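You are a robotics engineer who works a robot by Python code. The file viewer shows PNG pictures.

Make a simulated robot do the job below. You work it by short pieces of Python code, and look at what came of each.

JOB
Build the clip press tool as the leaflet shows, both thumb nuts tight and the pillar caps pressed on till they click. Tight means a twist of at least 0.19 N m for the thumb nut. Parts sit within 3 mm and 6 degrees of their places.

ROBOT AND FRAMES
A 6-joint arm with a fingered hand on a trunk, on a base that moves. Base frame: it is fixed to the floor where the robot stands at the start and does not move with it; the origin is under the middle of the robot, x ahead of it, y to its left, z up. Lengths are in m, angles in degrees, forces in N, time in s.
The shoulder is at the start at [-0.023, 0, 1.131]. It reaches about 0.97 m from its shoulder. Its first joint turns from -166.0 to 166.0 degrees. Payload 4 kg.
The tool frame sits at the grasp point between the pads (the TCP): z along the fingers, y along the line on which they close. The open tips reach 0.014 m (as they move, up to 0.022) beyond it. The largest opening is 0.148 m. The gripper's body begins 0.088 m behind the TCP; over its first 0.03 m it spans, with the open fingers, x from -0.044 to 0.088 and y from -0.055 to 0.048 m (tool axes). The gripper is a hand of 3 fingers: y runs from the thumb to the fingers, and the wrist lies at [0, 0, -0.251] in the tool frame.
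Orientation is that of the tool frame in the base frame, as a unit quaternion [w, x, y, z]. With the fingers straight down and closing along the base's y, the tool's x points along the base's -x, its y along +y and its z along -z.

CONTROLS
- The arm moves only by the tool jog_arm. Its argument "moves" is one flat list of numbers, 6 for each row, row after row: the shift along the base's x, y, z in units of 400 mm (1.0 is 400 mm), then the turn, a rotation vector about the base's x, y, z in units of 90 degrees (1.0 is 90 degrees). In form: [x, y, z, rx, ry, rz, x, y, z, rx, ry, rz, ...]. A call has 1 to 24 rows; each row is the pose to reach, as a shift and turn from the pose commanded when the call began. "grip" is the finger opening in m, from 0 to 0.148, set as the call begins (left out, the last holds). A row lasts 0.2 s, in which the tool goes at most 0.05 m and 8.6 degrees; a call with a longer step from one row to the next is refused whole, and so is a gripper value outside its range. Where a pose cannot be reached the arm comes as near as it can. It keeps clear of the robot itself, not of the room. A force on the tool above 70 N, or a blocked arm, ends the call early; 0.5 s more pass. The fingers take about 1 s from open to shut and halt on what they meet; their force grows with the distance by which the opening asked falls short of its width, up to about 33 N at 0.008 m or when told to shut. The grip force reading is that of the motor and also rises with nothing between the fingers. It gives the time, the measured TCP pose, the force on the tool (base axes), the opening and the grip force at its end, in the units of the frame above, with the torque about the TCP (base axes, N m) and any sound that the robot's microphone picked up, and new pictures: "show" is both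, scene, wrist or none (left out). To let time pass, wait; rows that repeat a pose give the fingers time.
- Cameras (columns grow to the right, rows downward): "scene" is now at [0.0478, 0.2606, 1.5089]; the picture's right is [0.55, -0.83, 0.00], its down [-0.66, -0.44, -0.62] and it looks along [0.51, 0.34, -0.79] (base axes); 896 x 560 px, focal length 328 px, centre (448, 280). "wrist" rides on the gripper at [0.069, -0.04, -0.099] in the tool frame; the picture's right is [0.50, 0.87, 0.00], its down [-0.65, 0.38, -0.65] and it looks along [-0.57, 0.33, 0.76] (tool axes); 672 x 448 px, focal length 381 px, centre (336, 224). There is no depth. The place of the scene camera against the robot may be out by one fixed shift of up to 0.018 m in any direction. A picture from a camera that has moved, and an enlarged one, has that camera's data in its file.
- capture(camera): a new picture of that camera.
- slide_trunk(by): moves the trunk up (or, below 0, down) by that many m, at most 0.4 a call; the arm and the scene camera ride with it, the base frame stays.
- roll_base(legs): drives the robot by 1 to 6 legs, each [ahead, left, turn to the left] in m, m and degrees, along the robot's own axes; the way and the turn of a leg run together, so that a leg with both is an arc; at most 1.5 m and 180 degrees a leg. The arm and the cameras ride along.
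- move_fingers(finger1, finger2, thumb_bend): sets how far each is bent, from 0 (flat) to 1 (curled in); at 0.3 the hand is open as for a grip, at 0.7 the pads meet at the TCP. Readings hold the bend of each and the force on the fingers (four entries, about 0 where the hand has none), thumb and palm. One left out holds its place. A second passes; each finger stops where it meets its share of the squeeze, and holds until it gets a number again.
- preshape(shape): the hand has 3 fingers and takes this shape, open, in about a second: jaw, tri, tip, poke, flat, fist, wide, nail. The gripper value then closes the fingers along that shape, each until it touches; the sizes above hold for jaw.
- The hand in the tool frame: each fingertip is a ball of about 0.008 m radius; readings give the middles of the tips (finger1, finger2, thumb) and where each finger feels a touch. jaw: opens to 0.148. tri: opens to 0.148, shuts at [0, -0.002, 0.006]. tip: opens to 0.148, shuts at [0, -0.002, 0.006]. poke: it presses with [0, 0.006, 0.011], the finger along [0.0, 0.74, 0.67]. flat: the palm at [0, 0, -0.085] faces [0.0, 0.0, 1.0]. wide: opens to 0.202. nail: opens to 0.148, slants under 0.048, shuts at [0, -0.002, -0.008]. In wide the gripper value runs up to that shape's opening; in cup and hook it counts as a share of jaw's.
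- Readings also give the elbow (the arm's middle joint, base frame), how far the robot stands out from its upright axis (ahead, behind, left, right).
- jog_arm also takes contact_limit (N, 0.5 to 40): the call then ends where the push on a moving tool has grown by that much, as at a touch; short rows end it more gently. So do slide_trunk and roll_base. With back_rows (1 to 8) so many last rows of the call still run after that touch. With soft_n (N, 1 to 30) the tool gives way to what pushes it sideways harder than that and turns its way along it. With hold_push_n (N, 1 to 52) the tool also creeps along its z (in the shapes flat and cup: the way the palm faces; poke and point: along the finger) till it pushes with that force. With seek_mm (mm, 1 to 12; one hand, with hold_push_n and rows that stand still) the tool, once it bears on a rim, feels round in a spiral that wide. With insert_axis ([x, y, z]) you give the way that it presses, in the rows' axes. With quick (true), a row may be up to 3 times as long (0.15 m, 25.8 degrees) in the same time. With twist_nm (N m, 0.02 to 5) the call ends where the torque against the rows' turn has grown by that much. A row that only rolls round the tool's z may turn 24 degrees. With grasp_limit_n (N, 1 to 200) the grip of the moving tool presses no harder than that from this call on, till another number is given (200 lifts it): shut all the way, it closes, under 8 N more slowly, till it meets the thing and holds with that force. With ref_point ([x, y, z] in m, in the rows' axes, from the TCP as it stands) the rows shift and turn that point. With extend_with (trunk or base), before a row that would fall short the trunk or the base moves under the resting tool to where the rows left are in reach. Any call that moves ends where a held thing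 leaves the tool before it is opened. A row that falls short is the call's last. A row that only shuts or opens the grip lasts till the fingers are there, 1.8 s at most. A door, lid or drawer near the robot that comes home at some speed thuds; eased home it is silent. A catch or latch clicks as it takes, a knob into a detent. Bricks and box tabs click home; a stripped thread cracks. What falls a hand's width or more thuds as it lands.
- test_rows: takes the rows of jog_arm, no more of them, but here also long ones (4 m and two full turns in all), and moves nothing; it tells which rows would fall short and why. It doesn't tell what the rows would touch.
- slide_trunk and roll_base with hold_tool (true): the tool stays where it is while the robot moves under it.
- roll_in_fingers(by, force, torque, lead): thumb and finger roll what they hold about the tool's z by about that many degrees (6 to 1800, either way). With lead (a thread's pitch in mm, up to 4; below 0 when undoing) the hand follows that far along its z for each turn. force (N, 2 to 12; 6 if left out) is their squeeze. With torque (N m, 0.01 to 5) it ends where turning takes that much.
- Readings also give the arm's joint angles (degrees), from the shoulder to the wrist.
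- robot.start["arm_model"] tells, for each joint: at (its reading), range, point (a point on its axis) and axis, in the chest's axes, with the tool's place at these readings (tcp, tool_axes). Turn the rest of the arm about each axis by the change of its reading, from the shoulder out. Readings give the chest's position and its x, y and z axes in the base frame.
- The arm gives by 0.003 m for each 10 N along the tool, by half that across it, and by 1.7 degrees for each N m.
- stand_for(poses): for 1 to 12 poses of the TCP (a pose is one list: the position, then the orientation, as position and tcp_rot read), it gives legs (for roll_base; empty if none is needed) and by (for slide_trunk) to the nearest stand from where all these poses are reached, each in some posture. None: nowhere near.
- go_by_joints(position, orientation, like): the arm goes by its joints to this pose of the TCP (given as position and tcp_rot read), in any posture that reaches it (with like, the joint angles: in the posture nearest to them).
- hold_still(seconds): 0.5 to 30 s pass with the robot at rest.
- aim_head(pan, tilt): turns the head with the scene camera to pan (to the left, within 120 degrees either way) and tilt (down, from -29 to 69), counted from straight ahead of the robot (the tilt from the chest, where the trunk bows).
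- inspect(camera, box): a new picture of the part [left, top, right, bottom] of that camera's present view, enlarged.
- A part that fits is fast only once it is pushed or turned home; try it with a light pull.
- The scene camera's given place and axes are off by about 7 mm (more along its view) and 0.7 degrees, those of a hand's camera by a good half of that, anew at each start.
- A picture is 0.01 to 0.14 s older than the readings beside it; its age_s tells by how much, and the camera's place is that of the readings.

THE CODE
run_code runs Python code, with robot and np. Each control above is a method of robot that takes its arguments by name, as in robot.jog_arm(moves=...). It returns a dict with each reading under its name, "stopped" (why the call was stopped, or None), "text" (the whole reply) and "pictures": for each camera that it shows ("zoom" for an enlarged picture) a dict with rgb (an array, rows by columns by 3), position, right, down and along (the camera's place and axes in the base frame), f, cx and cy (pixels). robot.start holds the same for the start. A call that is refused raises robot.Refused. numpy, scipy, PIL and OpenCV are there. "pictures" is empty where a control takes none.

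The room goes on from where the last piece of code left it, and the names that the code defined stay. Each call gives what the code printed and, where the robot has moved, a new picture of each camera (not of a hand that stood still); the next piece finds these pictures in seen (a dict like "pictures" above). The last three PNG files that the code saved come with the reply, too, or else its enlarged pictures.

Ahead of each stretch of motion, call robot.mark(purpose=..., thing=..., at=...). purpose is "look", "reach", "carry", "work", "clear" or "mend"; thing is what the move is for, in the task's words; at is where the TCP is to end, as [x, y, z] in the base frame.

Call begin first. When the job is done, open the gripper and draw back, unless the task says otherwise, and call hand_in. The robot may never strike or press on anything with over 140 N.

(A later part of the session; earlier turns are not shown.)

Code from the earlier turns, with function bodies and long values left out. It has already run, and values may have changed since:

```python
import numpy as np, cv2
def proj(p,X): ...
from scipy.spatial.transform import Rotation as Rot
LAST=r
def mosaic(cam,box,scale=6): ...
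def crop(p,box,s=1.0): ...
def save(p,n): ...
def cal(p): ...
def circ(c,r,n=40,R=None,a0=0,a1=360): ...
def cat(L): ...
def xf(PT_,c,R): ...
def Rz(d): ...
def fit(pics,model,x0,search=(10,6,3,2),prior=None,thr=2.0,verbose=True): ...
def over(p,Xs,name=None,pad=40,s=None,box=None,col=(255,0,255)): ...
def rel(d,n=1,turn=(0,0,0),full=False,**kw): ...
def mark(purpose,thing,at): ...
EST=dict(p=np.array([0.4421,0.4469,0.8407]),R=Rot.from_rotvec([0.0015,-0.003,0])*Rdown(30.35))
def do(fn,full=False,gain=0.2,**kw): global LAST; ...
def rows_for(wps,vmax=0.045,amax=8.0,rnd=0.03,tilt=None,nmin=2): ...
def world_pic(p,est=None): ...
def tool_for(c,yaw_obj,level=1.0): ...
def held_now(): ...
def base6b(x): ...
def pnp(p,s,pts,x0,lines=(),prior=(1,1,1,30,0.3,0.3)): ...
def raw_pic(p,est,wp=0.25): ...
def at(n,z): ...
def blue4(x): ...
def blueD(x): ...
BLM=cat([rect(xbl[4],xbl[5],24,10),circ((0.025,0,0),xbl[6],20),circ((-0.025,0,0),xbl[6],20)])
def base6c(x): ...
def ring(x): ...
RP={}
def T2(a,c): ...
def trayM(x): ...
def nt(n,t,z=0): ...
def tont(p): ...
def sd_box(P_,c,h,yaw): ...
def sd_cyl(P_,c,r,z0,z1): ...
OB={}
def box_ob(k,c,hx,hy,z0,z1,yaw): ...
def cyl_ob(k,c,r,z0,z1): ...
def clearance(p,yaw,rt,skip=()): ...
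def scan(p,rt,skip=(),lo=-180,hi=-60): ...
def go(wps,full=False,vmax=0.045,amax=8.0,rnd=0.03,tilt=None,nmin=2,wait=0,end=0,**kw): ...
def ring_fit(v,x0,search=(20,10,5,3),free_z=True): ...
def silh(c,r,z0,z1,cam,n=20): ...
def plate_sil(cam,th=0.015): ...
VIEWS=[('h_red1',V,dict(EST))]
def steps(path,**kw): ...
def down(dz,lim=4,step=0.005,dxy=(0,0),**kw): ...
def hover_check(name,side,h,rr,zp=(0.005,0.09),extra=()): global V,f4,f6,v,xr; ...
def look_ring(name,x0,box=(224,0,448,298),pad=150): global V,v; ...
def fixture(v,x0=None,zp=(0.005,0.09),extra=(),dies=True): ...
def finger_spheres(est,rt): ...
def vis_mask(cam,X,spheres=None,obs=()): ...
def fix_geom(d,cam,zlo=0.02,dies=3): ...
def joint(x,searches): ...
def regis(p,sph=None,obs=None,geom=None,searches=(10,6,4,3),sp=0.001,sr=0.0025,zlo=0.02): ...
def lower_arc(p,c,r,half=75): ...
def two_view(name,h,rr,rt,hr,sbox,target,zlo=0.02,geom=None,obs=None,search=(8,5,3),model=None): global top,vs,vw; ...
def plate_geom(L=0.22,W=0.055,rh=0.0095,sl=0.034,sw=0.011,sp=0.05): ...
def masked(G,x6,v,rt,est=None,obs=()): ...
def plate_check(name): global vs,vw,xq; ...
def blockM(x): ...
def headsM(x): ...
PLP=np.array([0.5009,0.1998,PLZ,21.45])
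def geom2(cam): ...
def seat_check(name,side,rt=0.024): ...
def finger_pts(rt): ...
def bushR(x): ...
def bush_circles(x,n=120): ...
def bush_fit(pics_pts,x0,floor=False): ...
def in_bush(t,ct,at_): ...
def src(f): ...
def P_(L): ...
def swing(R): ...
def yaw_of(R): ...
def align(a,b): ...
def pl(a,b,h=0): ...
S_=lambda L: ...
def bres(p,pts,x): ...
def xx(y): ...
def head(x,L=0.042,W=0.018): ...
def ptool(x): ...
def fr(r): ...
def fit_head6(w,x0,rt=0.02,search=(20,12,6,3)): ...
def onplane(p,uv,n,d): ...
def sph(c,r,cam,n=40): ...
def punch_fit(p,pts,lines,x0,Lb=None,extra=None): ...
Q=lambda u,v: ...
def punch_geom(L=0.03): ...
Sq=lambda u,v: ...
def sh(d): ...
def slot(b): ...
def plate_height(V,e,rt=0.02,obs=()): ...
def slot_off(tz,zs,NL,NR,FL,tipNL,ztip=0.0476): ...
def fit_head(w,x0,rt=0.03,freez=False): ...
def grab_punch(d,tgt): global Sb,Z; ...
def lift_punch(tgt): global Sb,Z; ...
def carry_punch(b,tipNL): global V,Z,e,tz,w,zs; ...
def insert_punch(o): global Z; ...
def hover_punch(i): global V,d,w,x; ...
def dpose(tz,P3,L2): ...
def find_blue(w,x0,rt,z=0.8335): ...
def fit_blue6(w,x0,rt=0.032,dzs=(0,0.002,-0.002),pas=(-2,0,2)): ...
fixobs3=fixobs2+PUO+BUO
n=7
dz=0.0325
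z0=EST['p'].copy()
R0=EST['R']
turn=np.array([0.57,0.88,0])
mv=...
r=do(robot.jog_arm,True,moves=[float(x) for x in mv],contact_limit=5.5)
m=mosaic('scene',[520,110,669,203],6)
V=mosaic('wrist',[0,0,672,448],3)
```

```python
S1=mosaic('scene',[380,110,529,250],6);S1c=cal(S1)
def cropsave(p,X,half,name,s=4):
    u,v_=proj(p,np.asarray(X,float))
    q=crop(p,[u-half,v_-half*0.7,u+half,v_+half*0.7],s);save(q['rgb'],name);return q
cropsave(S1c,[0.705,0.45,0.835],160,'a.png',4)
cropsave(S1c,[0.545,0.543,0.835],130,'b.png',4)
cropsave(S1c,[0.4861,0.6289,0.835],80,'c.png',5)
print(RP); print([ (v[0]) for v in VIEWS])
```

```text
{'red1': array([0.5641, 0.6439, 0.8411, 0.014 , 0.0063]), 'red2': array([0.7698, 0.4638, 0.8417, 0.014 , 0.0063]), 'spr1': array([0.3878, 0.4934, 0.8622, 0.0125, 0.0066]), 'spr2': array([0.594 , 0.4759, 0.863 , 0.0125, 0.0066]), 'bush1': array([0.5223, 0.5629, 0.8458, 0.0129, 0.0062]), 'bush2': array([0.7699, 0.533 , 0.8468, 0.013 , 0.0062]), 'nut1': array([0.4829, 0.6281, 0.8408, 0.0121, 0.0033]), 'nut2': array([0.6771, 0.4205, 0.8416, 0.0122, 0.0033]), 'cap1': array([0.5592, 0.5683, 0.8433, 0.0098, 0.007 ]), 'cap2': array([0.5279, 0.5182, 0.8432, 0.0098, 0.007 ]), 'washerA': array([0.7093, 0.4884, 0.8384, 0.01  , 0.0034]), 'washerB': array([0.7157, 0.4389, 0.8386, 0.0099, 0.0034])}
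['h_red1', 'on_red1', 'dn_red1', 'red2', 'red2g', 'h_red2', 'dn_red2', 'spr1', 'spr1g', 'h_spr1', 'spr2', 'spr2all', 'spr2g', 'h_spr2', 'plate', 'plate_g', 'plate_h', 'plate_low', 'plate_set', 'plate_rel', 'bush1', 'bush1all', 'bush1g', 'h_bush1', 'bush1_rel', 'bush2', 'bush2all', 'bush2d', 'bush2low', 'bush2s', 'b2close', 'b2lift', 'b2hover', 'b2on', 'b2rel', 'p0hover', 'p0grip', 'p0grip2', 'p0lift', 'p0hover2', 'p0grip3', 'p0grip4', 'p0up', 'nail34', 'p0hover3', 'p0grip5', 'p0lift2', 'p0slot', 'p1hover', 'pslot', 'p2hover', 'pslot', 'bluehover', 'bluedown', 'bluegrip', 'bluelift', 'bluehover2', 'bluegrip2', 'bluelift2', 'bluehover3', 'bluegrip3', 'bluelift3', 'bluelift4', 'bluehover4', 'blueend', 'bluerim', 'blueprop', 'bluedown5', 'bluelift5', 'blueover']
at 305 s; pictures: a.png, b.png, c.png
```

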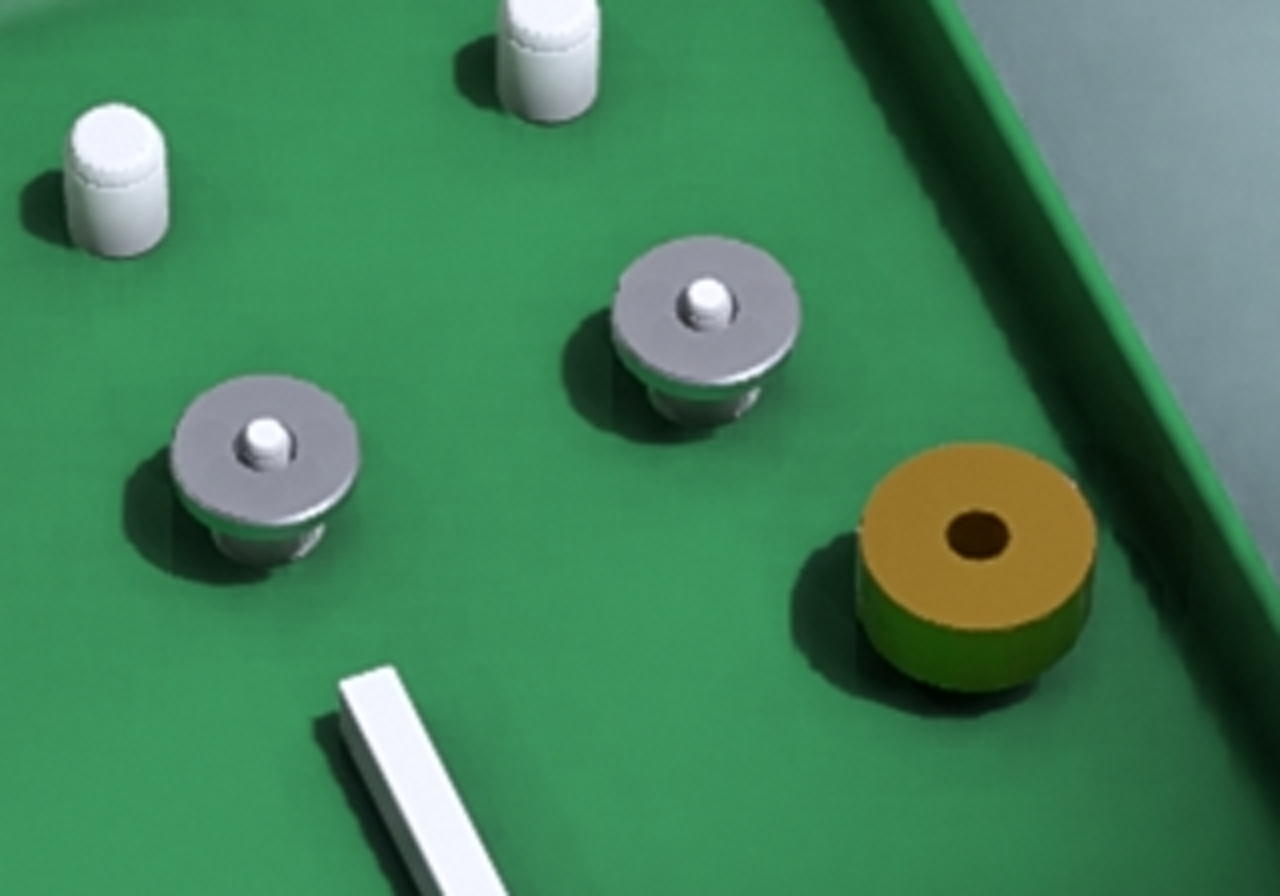

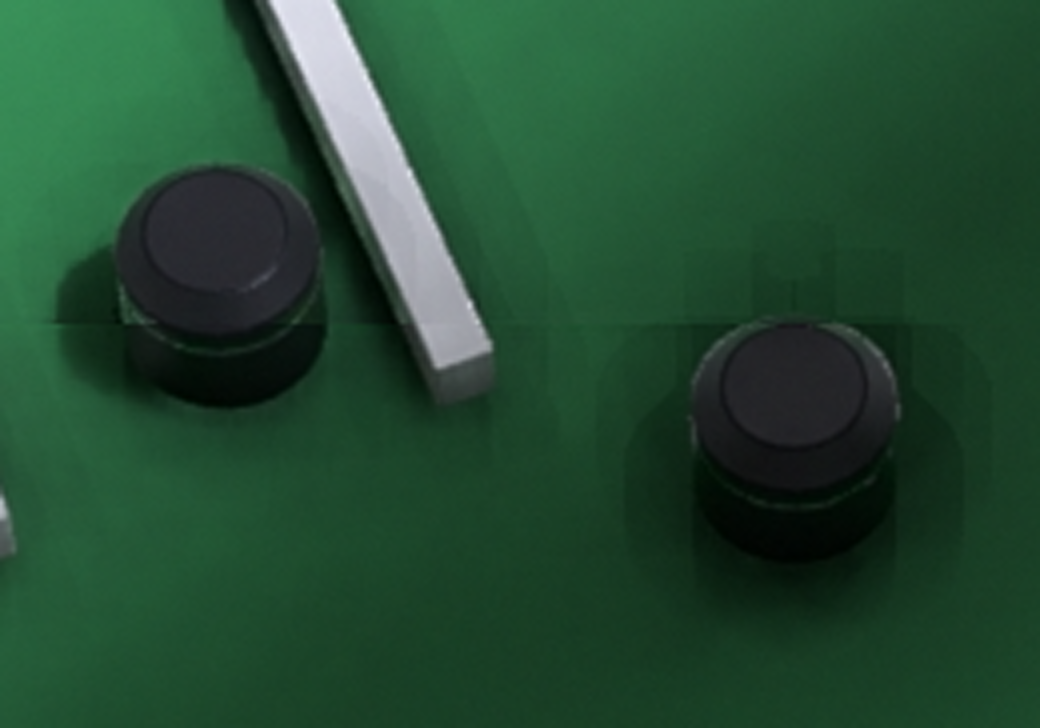

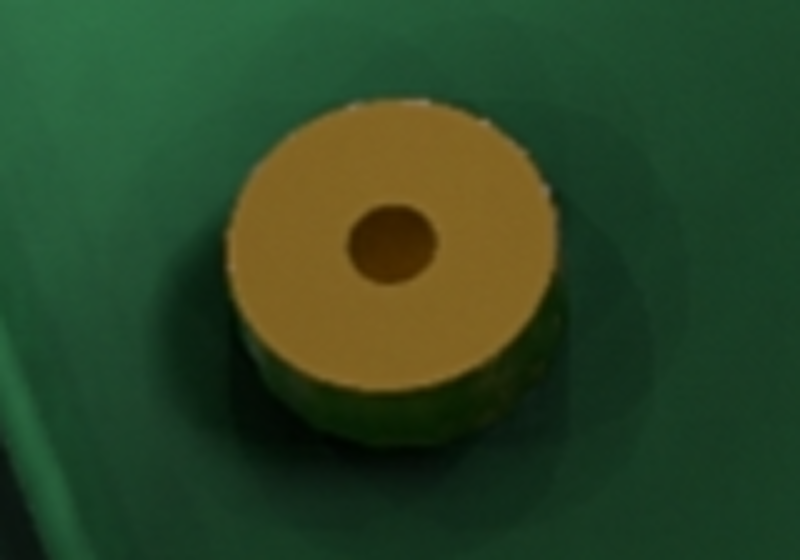

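```python
L=mosaic('scene',[455,0,604,120],6)
save(L['rgb'][:760],'a.png')
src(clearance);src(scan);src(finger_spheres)
for k,o in (OB.items() if isinstance(OB,dict) else enumerate(OB)): print(k,str(o)[:160])
```

```text
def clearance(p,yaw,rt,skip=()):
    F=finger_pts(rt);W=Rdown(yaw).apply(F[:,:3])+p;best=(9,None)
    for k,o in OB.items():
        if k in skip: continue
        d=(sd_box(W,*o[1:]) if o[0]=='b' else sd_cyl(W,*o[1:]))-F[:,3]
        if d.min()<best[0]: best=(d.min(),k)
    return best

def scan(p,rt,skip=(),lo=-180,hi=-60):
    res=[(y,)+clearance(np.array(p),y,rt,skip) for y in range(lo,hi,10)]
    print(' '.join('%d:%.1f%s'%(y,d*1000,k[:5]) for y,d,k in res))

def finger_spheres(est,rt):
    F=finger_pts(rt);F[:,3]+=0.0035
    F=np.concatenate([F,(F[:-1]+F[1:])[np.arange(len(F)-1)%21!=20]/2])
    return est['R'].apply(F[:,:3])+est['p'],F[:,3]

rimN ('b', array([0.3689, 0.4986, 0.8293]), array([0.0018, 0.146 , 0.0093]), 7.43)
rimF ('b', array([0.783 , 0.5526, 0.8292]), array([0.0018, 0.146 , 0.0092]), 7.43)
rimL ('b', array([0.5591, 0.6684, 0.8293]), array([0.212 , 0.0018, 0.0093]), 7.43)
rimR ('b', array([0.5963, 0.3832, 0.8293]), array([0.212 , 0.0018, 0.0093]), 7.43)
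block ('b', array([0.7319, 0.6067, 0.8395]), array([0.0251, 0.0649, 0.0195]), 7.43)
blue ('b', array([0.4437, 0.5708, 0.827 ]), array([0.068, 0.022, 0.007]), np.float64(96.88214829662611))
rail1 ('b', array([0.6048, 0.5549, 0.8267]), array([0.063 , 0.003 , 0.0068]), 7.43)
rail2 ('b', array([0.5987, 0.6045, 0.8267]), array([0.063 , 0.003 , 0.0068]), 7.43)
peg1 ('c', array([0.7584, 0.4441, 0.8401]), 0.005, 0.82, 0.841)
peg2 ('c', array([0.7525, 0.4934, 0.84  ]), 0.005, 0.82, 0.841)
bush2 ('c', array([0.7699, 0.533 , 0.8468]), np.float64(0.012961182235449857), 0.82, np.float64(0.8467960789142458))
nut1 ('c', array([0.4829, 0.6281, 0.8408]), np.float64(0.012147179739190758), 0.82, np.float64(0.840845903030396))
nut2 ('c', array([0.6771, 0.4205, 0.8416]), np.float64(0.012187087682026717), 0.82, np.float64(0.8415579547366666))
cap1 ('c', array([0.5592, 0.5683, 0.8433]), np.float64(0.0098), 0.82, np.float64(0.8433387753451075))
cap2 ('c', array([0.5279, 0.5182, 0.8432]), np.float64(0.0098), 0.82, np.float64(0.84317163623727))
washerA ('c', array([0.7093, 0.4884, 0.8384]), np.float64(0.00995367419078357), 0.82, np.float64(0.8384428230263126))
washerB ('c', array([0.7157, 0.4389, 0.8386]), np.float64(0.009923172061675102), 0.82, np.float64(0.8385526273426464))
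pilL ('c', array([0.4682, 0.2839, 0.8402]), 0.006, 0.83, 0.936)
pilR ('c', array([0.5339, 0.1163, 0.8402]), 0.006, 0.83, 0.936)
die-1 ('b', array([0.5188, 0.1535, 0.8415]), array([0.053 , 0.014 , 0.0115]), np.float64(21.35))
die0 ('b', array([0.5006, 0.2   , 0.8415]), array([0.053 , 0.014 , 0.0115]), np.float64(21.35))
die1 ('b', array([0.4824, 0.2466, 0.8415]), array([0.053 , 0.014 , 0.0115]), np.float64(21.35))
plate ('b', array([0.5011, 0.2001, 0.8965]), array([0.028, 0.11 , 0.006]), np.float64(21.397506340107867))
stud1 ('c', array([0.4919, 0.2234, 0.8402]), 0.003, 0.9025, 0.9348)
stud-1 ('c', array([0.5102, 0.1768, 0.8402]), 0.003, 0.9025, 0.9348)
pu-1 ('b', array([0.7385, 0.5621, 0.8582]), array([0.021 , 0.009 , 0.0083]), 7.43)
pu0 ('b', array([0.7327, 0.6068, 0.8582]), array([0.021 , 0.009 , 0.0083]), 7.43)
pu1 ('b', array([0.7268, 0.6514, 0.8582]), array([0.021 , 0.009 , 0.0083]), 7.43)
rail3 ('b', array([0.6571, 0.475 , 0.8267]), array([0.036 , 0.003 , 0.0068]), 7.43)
at 305 s; pictures: a.png
```

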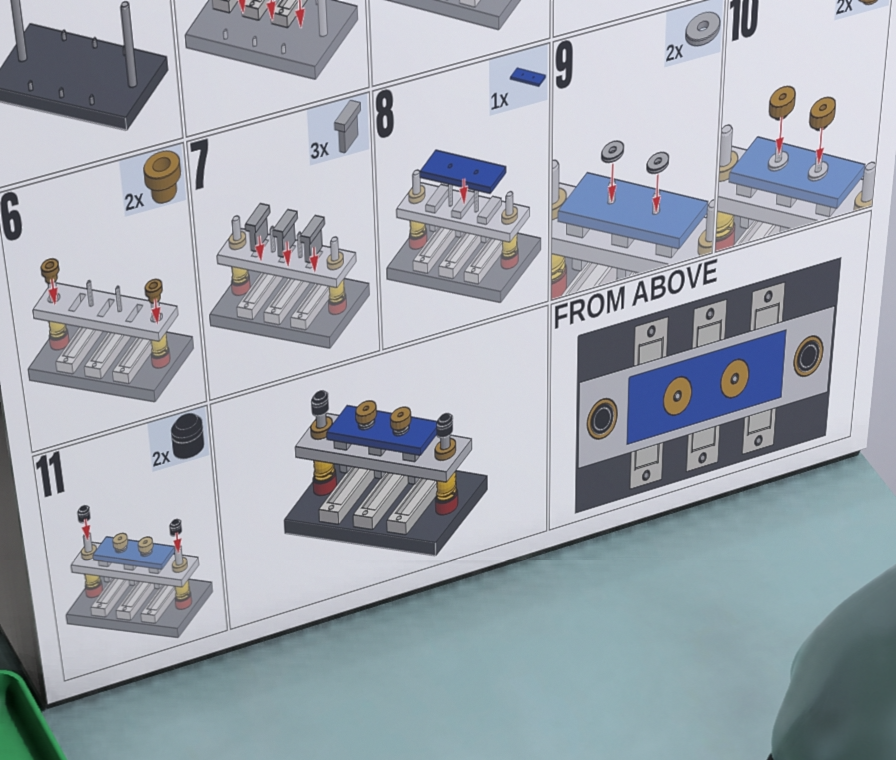

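```python
for k in ('blue','bush2','pu-1','pu0','pu1'): OB.pop(k,None)
OB['nut1']=('c',np.array([0.4861,0.6289,0.84]),0.0122,0.82,0.841)
for k,rt in (('washerA',0.024),('washerB',0.024),('nut1',0.027),('nut2',0.026),('cap1',0.023),('cap2',0.024)):
    print(k);scan(np.r_[OB[k][1][:2],0.842],rt,skip=(k,),lo=-70,hi=60)
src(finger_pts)
save(L['rgb'][:760],'a.png')
```

```text
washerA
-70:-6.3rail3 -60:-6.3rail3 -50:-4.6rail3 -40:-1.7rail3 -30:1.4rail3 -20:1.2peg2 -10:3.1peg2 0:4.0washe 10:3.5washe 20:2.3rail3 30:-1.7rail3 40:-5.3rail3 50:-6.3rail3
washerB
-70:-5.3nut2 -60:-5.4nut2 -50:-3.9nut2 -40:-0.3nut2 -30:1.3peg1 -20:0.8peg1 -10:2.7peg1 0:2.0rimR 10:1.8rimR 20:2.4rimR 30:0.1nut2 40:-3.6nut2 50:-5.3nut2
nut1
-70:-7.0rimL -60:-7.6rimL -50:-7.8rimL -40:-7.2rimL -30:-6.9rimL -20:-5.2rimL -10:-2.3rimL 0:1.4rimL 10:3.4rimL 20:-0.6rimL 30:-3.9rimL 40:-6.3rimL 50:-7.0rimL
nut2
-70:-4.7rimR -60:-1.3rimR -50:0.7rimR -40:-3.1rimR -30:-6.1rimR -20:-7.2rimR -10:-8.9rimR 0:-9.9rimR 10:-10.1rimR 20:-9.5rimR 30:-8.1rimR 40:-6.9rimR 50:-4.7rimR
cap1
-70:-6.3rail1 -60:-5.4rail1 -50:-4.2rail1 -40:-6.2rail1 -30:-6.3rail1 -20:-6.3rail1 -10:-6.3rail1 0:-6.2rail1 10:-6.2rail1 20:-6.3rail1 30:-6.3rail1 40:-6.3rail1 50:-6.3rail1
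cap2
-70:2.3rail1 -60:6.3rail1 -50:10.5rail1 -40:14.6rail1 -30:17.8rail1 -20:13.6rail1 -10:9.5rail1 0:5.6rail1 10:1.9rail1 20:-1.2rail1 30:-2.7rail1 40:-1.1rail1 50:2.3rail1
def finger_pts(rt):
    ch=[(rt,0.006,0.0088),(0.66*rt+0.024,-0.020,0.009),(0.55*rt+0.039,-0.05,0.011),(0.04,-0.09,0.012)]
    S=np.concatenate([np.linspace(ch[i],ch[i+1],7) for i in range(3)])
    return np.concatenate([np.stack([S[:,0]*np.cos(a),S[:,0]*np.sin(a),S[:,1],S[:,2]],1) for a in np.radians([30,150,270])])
at 305 s; pictures: a.png
```

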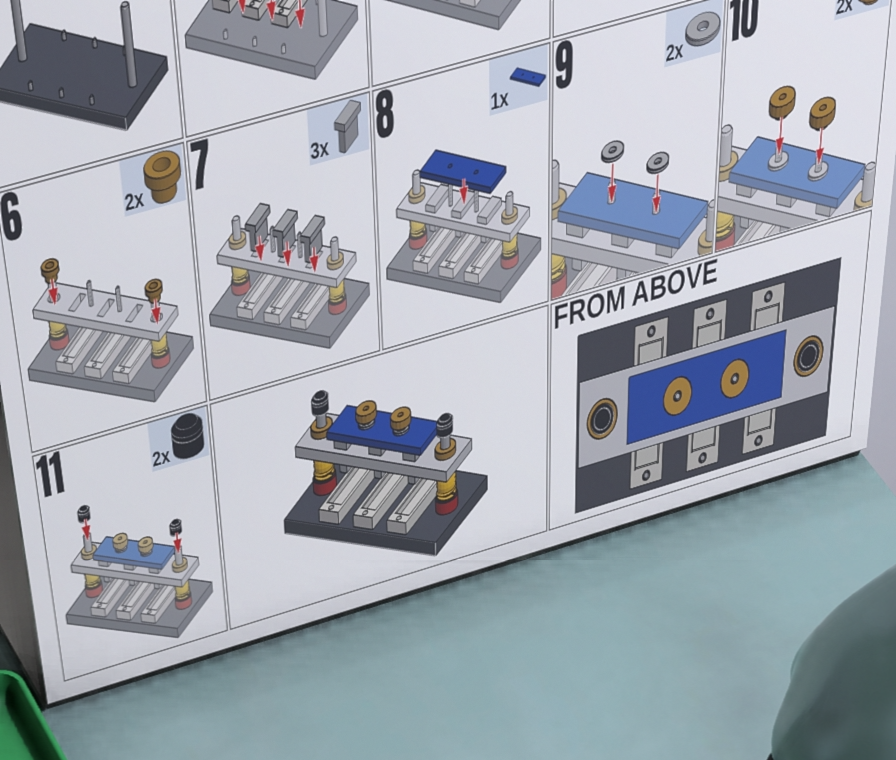

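```python
mark('clear','blue clamp plate',[0.5088,0.2025,0.975])
r=do(robot.preshape,True,shape='tip');fr(r)
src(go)
m=mosaic('scene',[520,110,669,203],6);save(m,'s.png')
V=mosaic('wrist',[0,0,672,448],3);VIEWS.append(('blue_rel',V,dict(EST)))
save(cv2.resize(V['rgb'],(1344,896),interpolation=cv2.INTER_AREA),'a.png')
```

```text
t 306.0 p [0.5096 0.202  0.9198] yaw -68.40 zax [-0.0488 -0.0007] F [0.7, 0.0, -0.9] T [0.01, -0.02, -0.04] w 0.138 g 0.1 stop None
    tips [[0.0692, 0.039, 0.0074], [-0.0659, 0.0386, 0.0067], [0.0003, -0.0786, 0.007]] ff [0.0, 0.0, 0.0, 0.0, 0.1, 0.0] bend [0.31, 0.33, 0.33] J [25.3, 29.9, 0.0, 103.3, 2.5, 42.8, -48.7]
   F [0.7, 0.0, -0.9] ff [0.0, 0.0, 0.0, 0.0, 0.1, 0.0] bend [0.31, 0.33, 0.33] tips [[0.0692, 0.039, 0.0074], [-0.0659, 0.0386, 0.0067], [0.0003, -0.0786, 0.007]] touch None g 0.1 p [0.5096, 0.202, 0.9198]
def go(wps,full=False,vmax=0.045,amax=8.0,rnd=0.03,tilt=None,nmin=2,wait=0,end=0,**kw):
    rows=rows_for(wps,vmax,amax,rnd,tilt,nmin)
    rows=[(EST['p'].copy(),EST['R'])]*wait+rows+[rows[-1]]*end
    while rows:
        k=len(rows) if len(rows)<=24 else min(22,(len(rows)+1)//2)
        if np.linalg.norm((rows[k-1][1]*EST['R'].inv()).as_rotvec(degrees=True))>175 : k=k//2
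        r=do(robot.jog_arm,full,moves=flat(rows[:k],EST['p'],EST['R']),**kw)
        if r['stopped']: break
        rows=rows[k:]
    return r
at 306 s; pictures: scene, wrist, s.png, a.png
```

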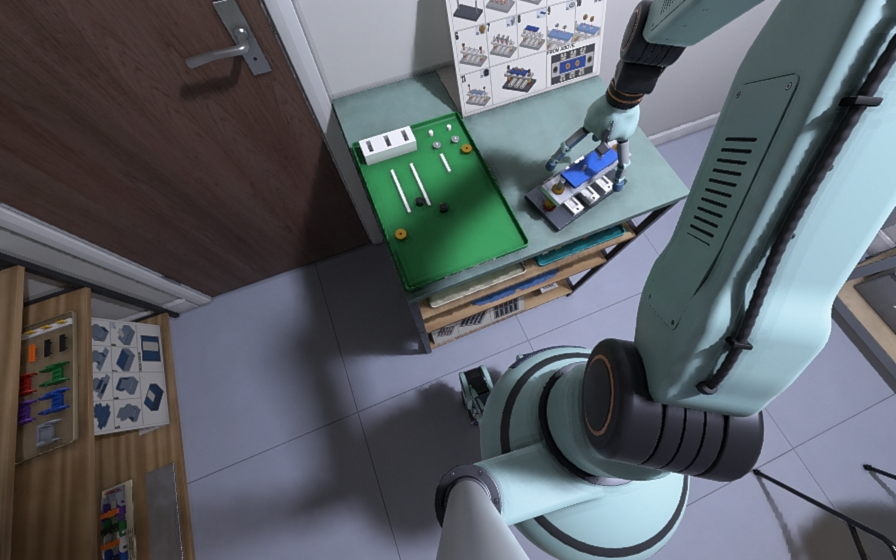

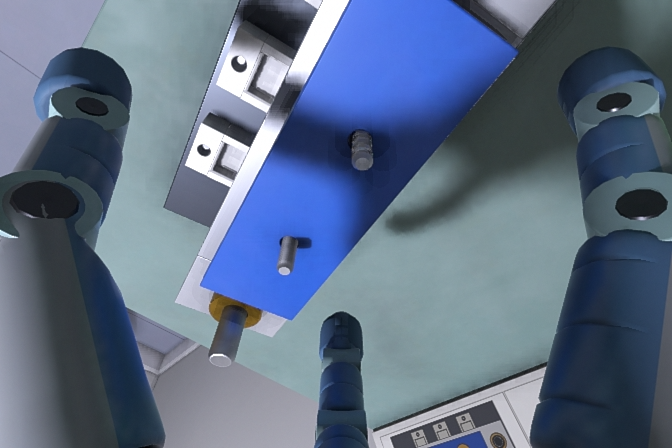

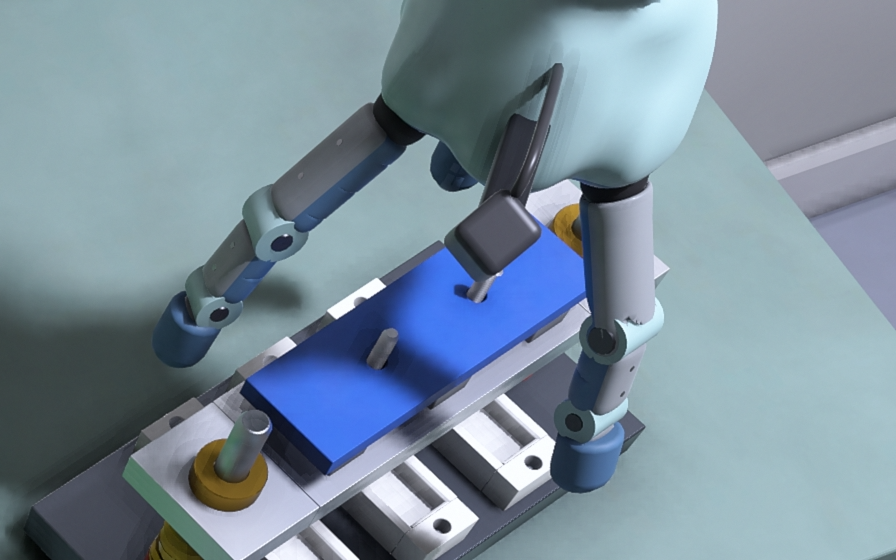

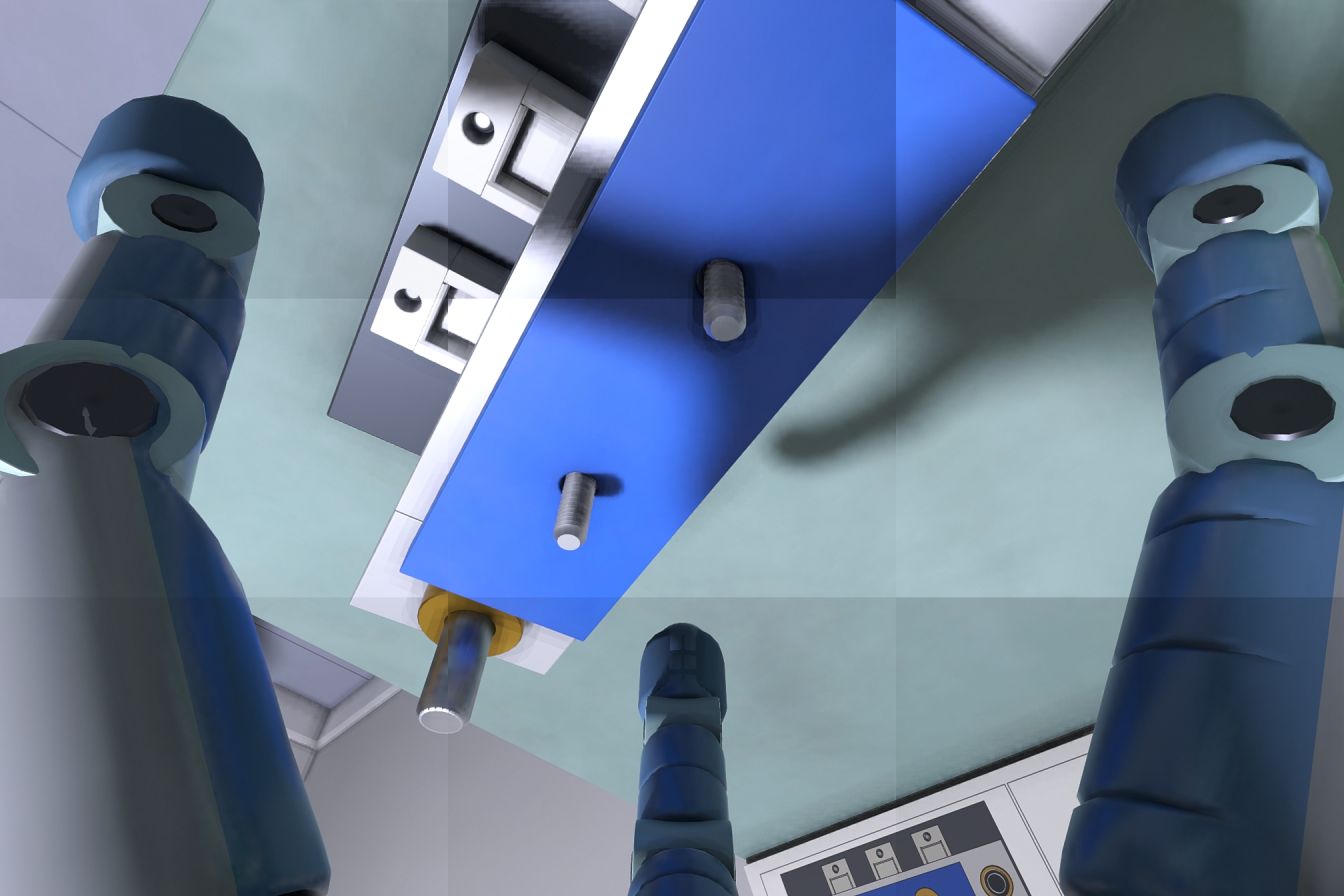

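```python
wA=np.array([0.7093,0.4884])
wps=[(np.r_[EST['p'][:2],0.985],-66),(np.r_[0.62,0.36,0.985],-25),(np.r_[wA,0.90],-3),(np.r_[wA,0.868],-3)]
rows=rows_for(wps,0.045,8.0,0.03,None,2)
for p_,R_ in rows[:6]: print(np.round(p_,4),round(yaw_of(R_),1))
print(len(rows))
if rows[2][0][2]>0.955:
    mark('reach','washer',np.r_[wA,0.841])
    r=go(wps,grip=0.032);fr(r)
    xw=look_ring('washA',[0.7093,0.4884,0.8385,0.010,0.0034])
```

```text
[0.5088 0.2025 0.9411] -67.7
[0.515  0.2113 0.9801] -63.9
[0.5351 0.2397 0.985 ] -56.3
[0.5557 0.2689 0.985 ] -48.7
[0.5762 0.298  0.985 ] -41.1
[0.5968 0.3272 0.985 ] -33.5
13
t 309.2 p [0.7084 0.4868 0.8689] yaw -3.09 zax [-0.0039  0.0021] F [-0.6, -0.2, 0.4] T [-0.04, -0.01, 0.0] w 0.0311 g 0.1 stop None
    meas-est mm [-0.9 -1.6  0.9] deg [ 0.12  0.23 -0.09]
   F [-0.6, -0.2, 0.4] ff [0.0, 0.1, 0.0, 0.1, 0.0, 0.1] bend [0.61, 0.62, 0.62] tips [[0.0209, 0.0109, 0.0058], [-0.0205, 0.0123, 0.006], [-0.0004, -0.0246, 0.0058]] touch None g 0.1 p [0.7084, 0.4868, 0.8689]
  fit med 0.38 px, inl 55/80
  fit med 0.37 px, inl 58/80
washA [0.7093, 0.4884, 0.8385] free z [0.7119 0.4881 0.8365] fixed z [0.7107 0.4875 0.8385 0.0099 0.0026] tool [-0.0017 -0.0005  0.0297]
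at 309 s; pictures: scene, wrist, a.png
```

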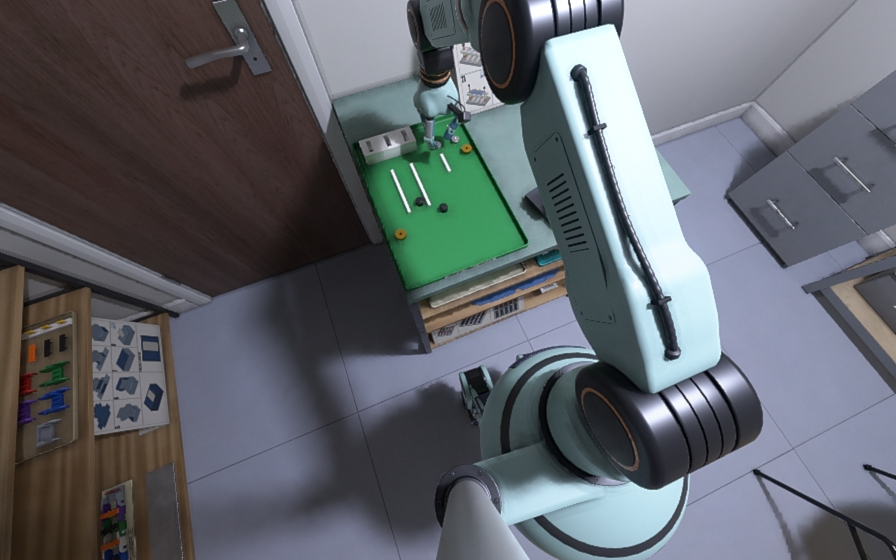

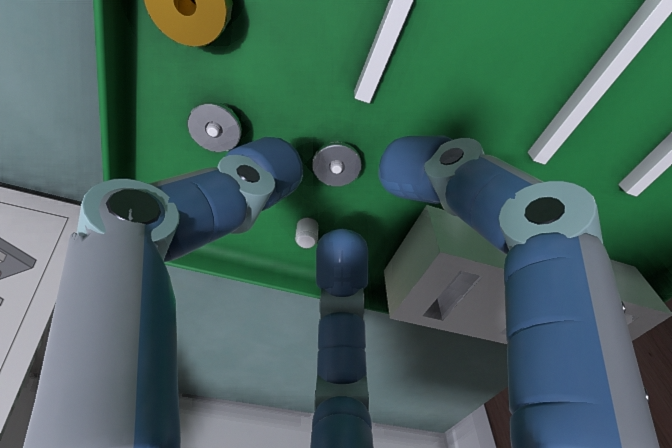

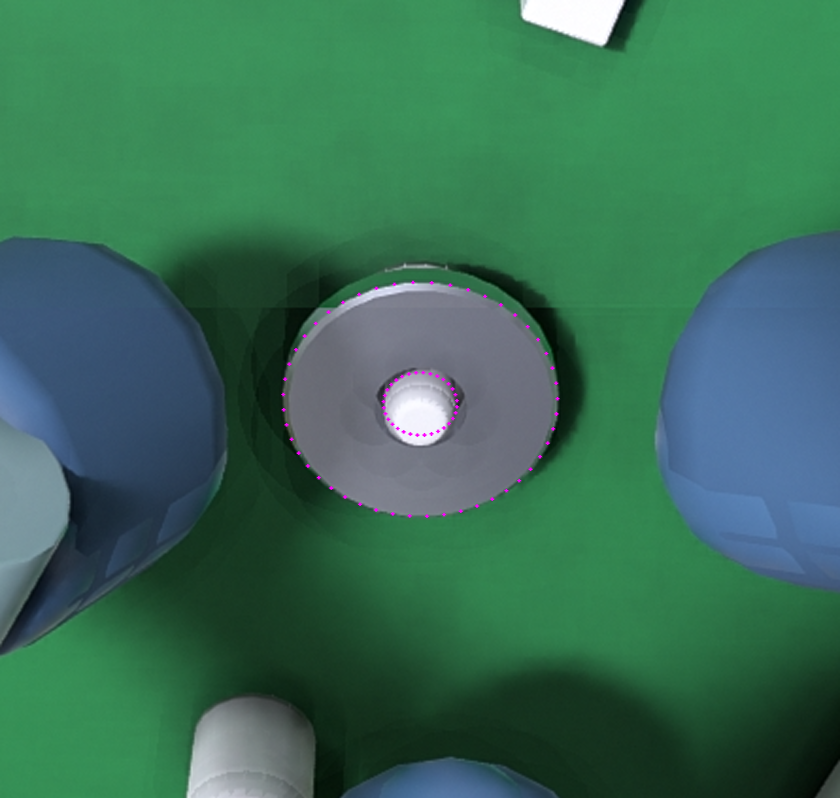

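```python
tgt=np.array([0.7120,0.4882])
r=down(EST['p'][2]-0.8397,lim=2.5,step=0.006,dxy=tgt-EST['p'][:2]);fr(r)
xw=look_ring('washAlow',[0.7117,0.488,0.8368,0.010,0.0026],pad=200)
```

```text
t 310.8 p [0.7117 0.4887 0.8383] yaw -3.09 zax [-0.0039  0.0021] F [-0.2, 1.1, 0.7] T [-0.02, -0.02, -0.02] w 0.0316 g 0.1 stop None
    tips [[0.0206, 0.0114, 0.0063], [-0.0206, 0.0122, 0.0057], [-0.0004, -0.0246, 0.0058]] ff [0.0, 0.1, 0.0, 0.0, 0.0, 0.0] bend [0.61, 0.61, 0.62] J [-6.3, 56.4, 0.0, 62.5, -0.8, 54.0, -80.0]
    meas-est mm [-0.3  0.5 -1.4] deg [ 0.1   0.18 -0.07]
    went 29.9 of 28.5 mm
   F [-0.2, 1.1, 0.7] ff [0.0, 0.1, 0.0, 0.0, 0.0, 0.0] bend [0.61, 0.61, 0.62] tips [[0.0206, 0.0114, 0.0063], [-0.0206, 0.0122, 0.0057], [-0.0004, -0.0246, 0.0058]] touch None g 0.1 p [0.7117, 0.4887, 0.8383]
  fit med 0.46 px, inl 50/80
  fit med 0.30 px, inl 54/80
washAlow [0.7117, 0.488, 0.8368] free z [0.7123 0.4881 0.8354] fixed z [0.7114 0.4876 0.8368 0.0099 0.0028] tool [ 0.0005 -0.0007  0.0026]
at 311 s; pictures: scene, wrist, a.png
```

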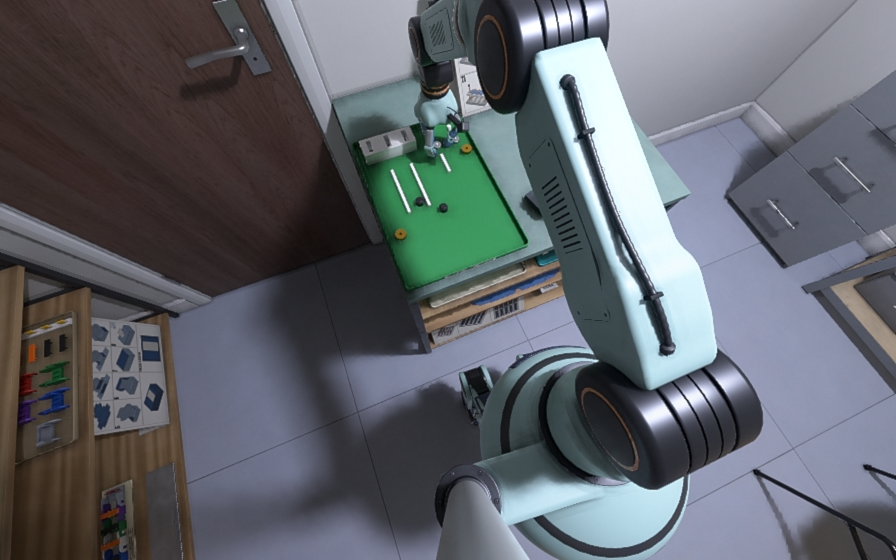

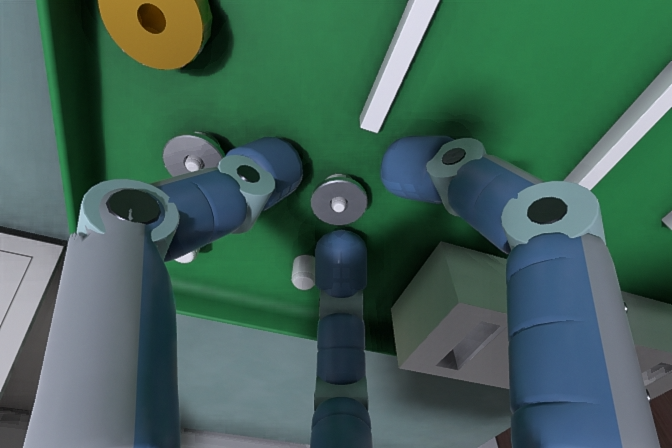

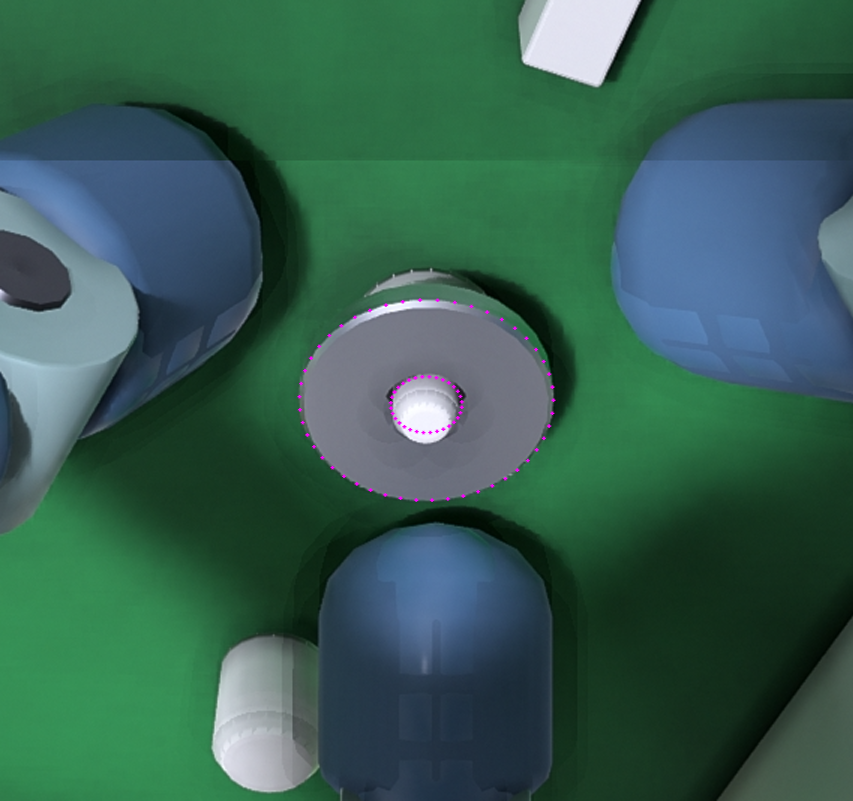

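```python
r=rel([0,0,0],4,grip=0,grasp_limit_n=5);fr(r)
xw=look_ring('washAgrip',[0.7114,0.4876,0.8368,0.010,0.0028],pad=200)
```

```text
t 312.9 p [0.7116 0.4883 0.8382] yaw -3.09 zax [-0.0039  0.0021] F [-0.1, -1.4, -0.1] T [0.0, -0.02, 0.01] w 0.0131 g 3.7 stop None
    {'mean force': [-0.16, -0.71, 0.26], 'touch': [[0.008, 0.0052, 0.0057], [-0.0087, 0.0062, 0.0057], [0.0003, -0.0089, 0.0064]]}
    meas-est mm [-0.3  0.  -1.2] deg [ 0.08  0.14 -0.06]
   F [-0.1, -1.4, -0.1] ff [3.4, 4.1, 0.0, 0.0, 5.4, 0.0] bend [0.66, 0.65, 0.67] tips [[0.0129, 0.0083, 0.0061], [-0.0152, 0.0088, 0.0061], [0.0001, -0.0149, 0.007]] touch [[0.008, 0.0052, 0.0057], [-0.0087, 0.0062, 0.0057], [0.0003, -0.0089, 0.0064]] g 3.7 p [0.7116, 0.4883, 0.8382]
  fit med 0.92 px, inl 33/80
  fit med 0.95 px, inl 39/80
washAgrip [0.7114, 0.4876, 0.8368] free z [0.7196 0.4921 0.8259] fixed z [0.7117 0.489  0.8368 0.0097 0.0033] tool [0.0002 0.0007 0.0024]
at 313 s; pictures: scene, wrist, a.png
```

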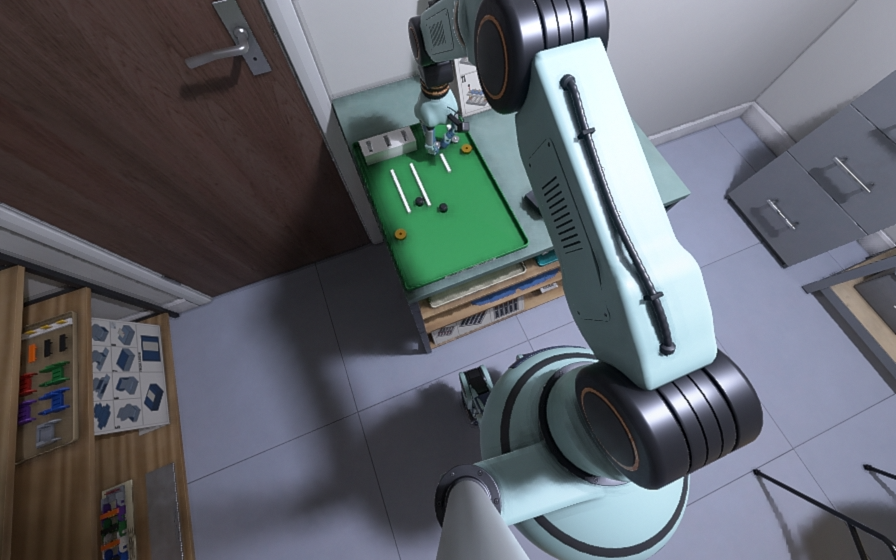

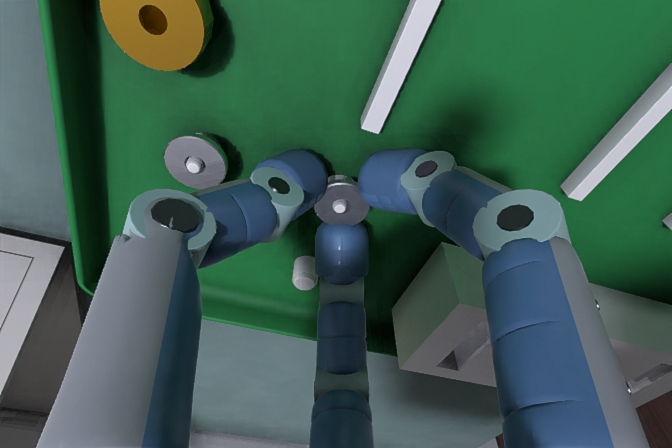

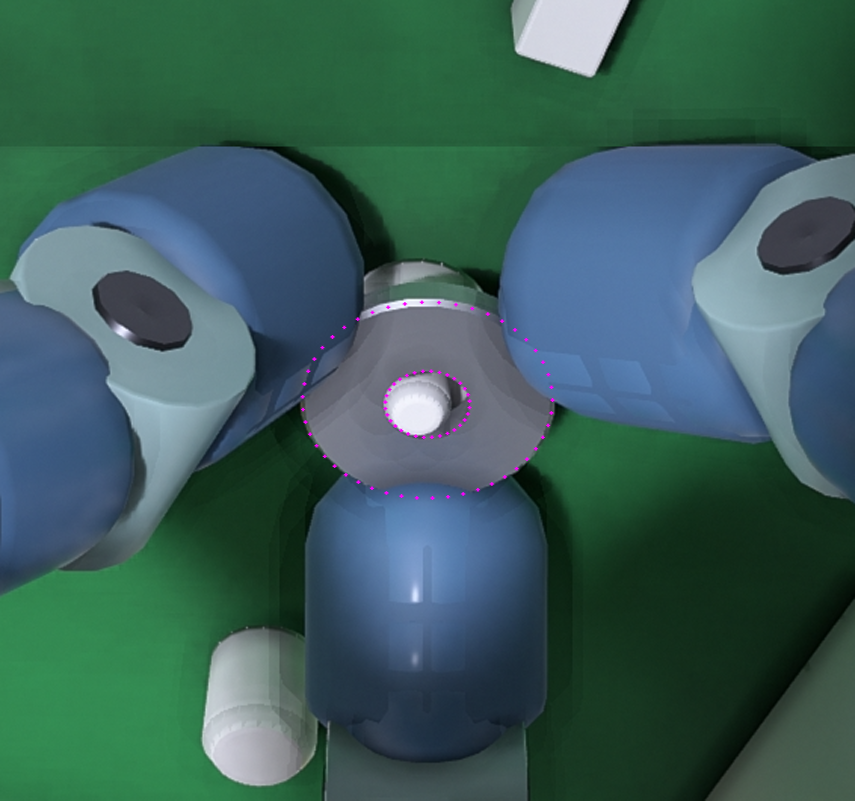

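```python
nm,Vb,eb=[v_ for v_ in VIEWS if v_[0]=='blue_rel'][0]
blueob=('b',np.r_[PLP[:2],0.9145],np.array([0.022,0.068,0.004]),PLP[3])
fixobs4=fixobs3+[blueob]
w=world_pic(Vb,eb);wr=regis(w,finger_spheres(eb,0.078),fixobs4,geom=geom2(w['position']))
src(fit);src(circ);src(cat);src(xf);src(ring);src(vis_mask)
def bl4(x): return xf(BLM,np.r_[x[:3]],Rz(x[3]))
xb=fit([wr],bl4,np.array([0.5009,0.1998,0.9185,111.45]),search=(10,6,4,3));print('blue',xb)
for b in (0.025,-0.025):
    s0=pl(0,b,0)
    f_=lambda y:circ(np.r_[y[:2],0.9348],y[2])
    try:
        ys=fit([wr],f_,np.r_[s0[:2],0.002],search=(8,5,3));print('stud',b,s0,ys)
    except Exception as e: print(e)
over(wr,[wr['X'],bl4(xb)[0]],'a.png',box=[400,0,1716,1200],s=0.9)
```

```text
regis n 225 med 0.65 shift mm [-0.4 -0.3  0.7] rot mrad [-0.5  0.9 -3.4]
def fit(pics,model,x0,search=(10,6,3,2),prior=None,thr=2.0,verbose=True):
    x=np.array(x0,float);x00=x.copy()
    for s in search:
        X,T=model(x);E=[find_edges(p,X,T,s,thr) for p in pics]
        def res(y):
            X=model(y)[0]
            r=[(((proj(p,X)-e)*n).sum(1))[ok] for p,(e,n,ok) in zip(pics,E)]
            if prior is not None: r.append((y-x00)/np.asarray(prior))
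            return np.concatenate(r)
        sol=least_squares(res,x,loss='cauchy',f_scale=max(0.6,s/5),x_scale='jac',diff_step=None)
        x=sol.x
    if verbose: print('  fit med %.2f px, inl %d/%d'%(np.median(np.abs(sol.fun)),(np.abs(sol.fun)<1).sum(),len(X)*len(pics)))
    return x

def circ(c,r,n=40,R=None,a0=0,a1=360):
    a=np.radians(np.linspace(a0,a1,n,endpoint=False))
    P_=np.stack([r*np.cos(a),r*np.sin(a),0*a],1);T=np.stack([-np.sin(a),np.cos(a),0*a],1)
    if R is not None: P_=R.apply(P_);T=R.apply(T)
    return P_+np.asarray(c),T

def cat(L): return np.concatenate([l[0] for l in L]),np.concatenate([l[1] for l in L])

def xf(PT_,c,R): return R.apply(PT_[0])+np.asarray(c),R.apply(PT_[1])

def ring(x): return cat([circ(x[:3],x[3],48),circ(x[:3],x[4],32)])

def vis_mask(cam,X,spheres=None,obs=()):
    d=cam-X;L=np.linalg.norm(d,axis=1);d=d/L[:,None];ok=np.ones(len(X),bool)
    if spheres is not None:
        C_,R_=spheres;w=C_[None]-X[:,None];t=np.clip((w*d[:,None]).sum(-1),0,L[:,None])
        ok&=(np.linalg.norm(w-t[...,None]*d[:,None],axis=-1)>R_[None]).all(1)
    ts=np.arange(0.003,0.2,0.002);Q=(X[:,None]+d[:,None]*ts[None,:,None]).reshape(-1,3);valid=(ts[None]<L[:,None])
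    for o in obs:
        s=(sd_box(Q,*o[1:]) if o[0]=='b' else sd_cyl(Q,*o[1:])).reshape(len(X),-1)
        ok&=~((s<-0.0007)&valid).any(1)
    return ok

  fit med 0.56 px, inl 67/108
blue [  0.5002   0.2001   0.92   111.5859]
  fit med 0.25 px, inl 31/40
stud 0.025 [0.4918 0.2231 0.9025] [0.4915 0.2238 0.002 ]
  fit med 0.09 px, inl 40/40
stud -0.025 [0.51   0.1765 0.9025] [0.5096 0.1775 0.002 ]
at 313 s; pictures: a.png
```

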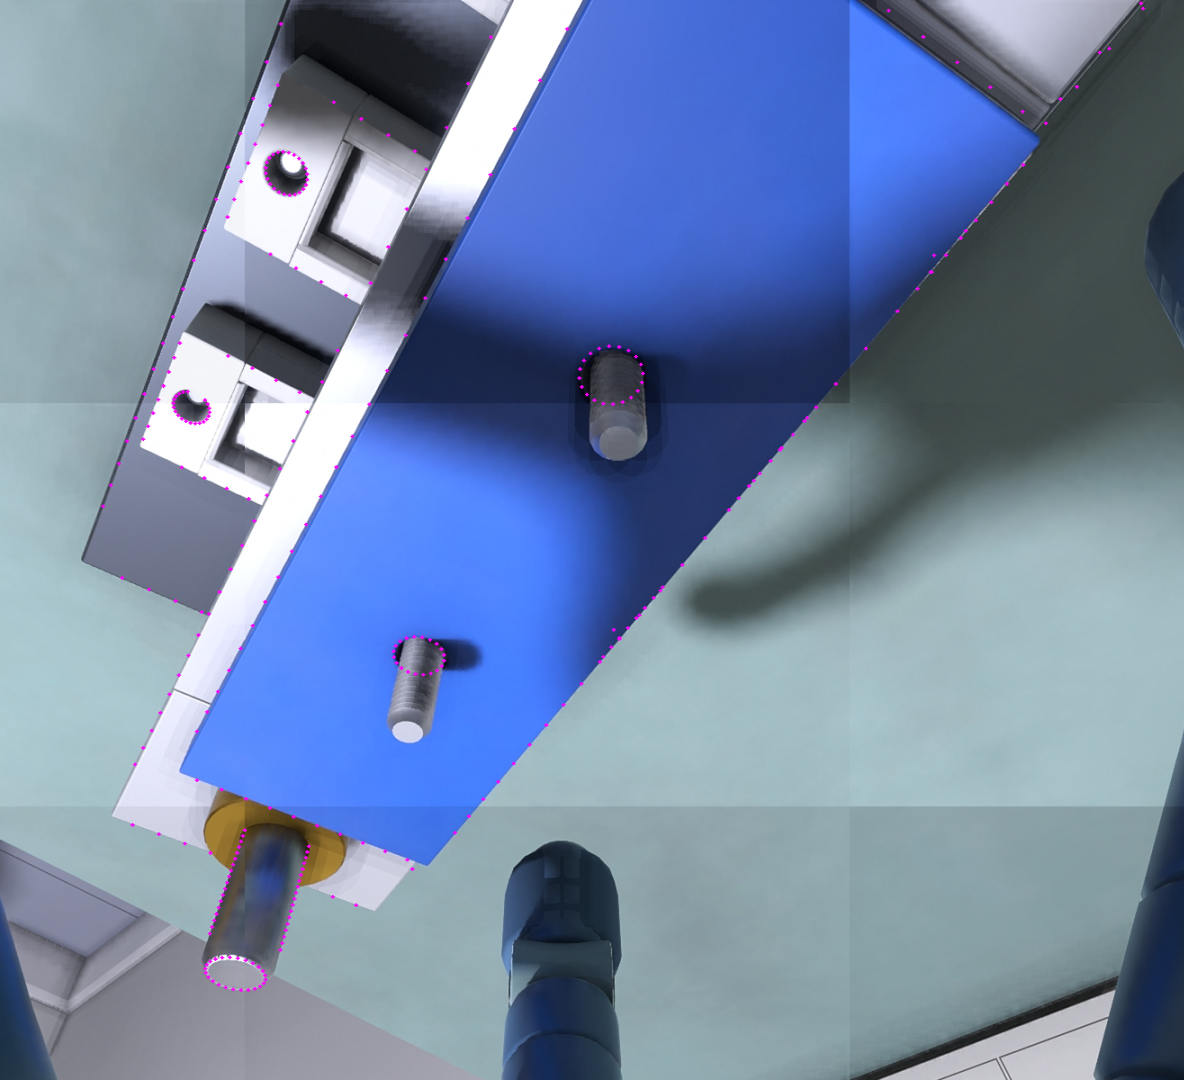

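```python
s=cal(m)
sr_=regis(s,finger_spheres(eb,0.078),fixobs4+[('c',eb['p'],0.09,eb['p'][2]+0.085,1.2)],sp=0.0005,sr=0.001,geom=geom2(s['position']))
def bl4m(x): return bl4(x)
xb2=fit([wr,sr_],bl4,xb,search=(6,4,3));print('blue',xb2)
ys=fit([wr,sr_],lambda y:circ(y[:3],0.002),np.r_[0.4915,0.2238,0.9348],search=(6,4,3));print(ys)
over(sr_,[sr_['X'],bl4(xb2)[0],circ(ys,0.002,12)[0]],'a.png',box=[100,150,720,560],s=2)
```

```text
regis n 299 med 0.57 shift mm [-0.2  0.1 -0.1] rot mrad [-0.8  0.1  0.1]
  fit med 0.39 px, inl 154/216
blue [  0.5002   0.2001   0.92   111.576 ]
  fit med 0.17 px, inl 65/80
[0.4914 0.2239 0.9349]
at 313 s; pictures: a.png
```

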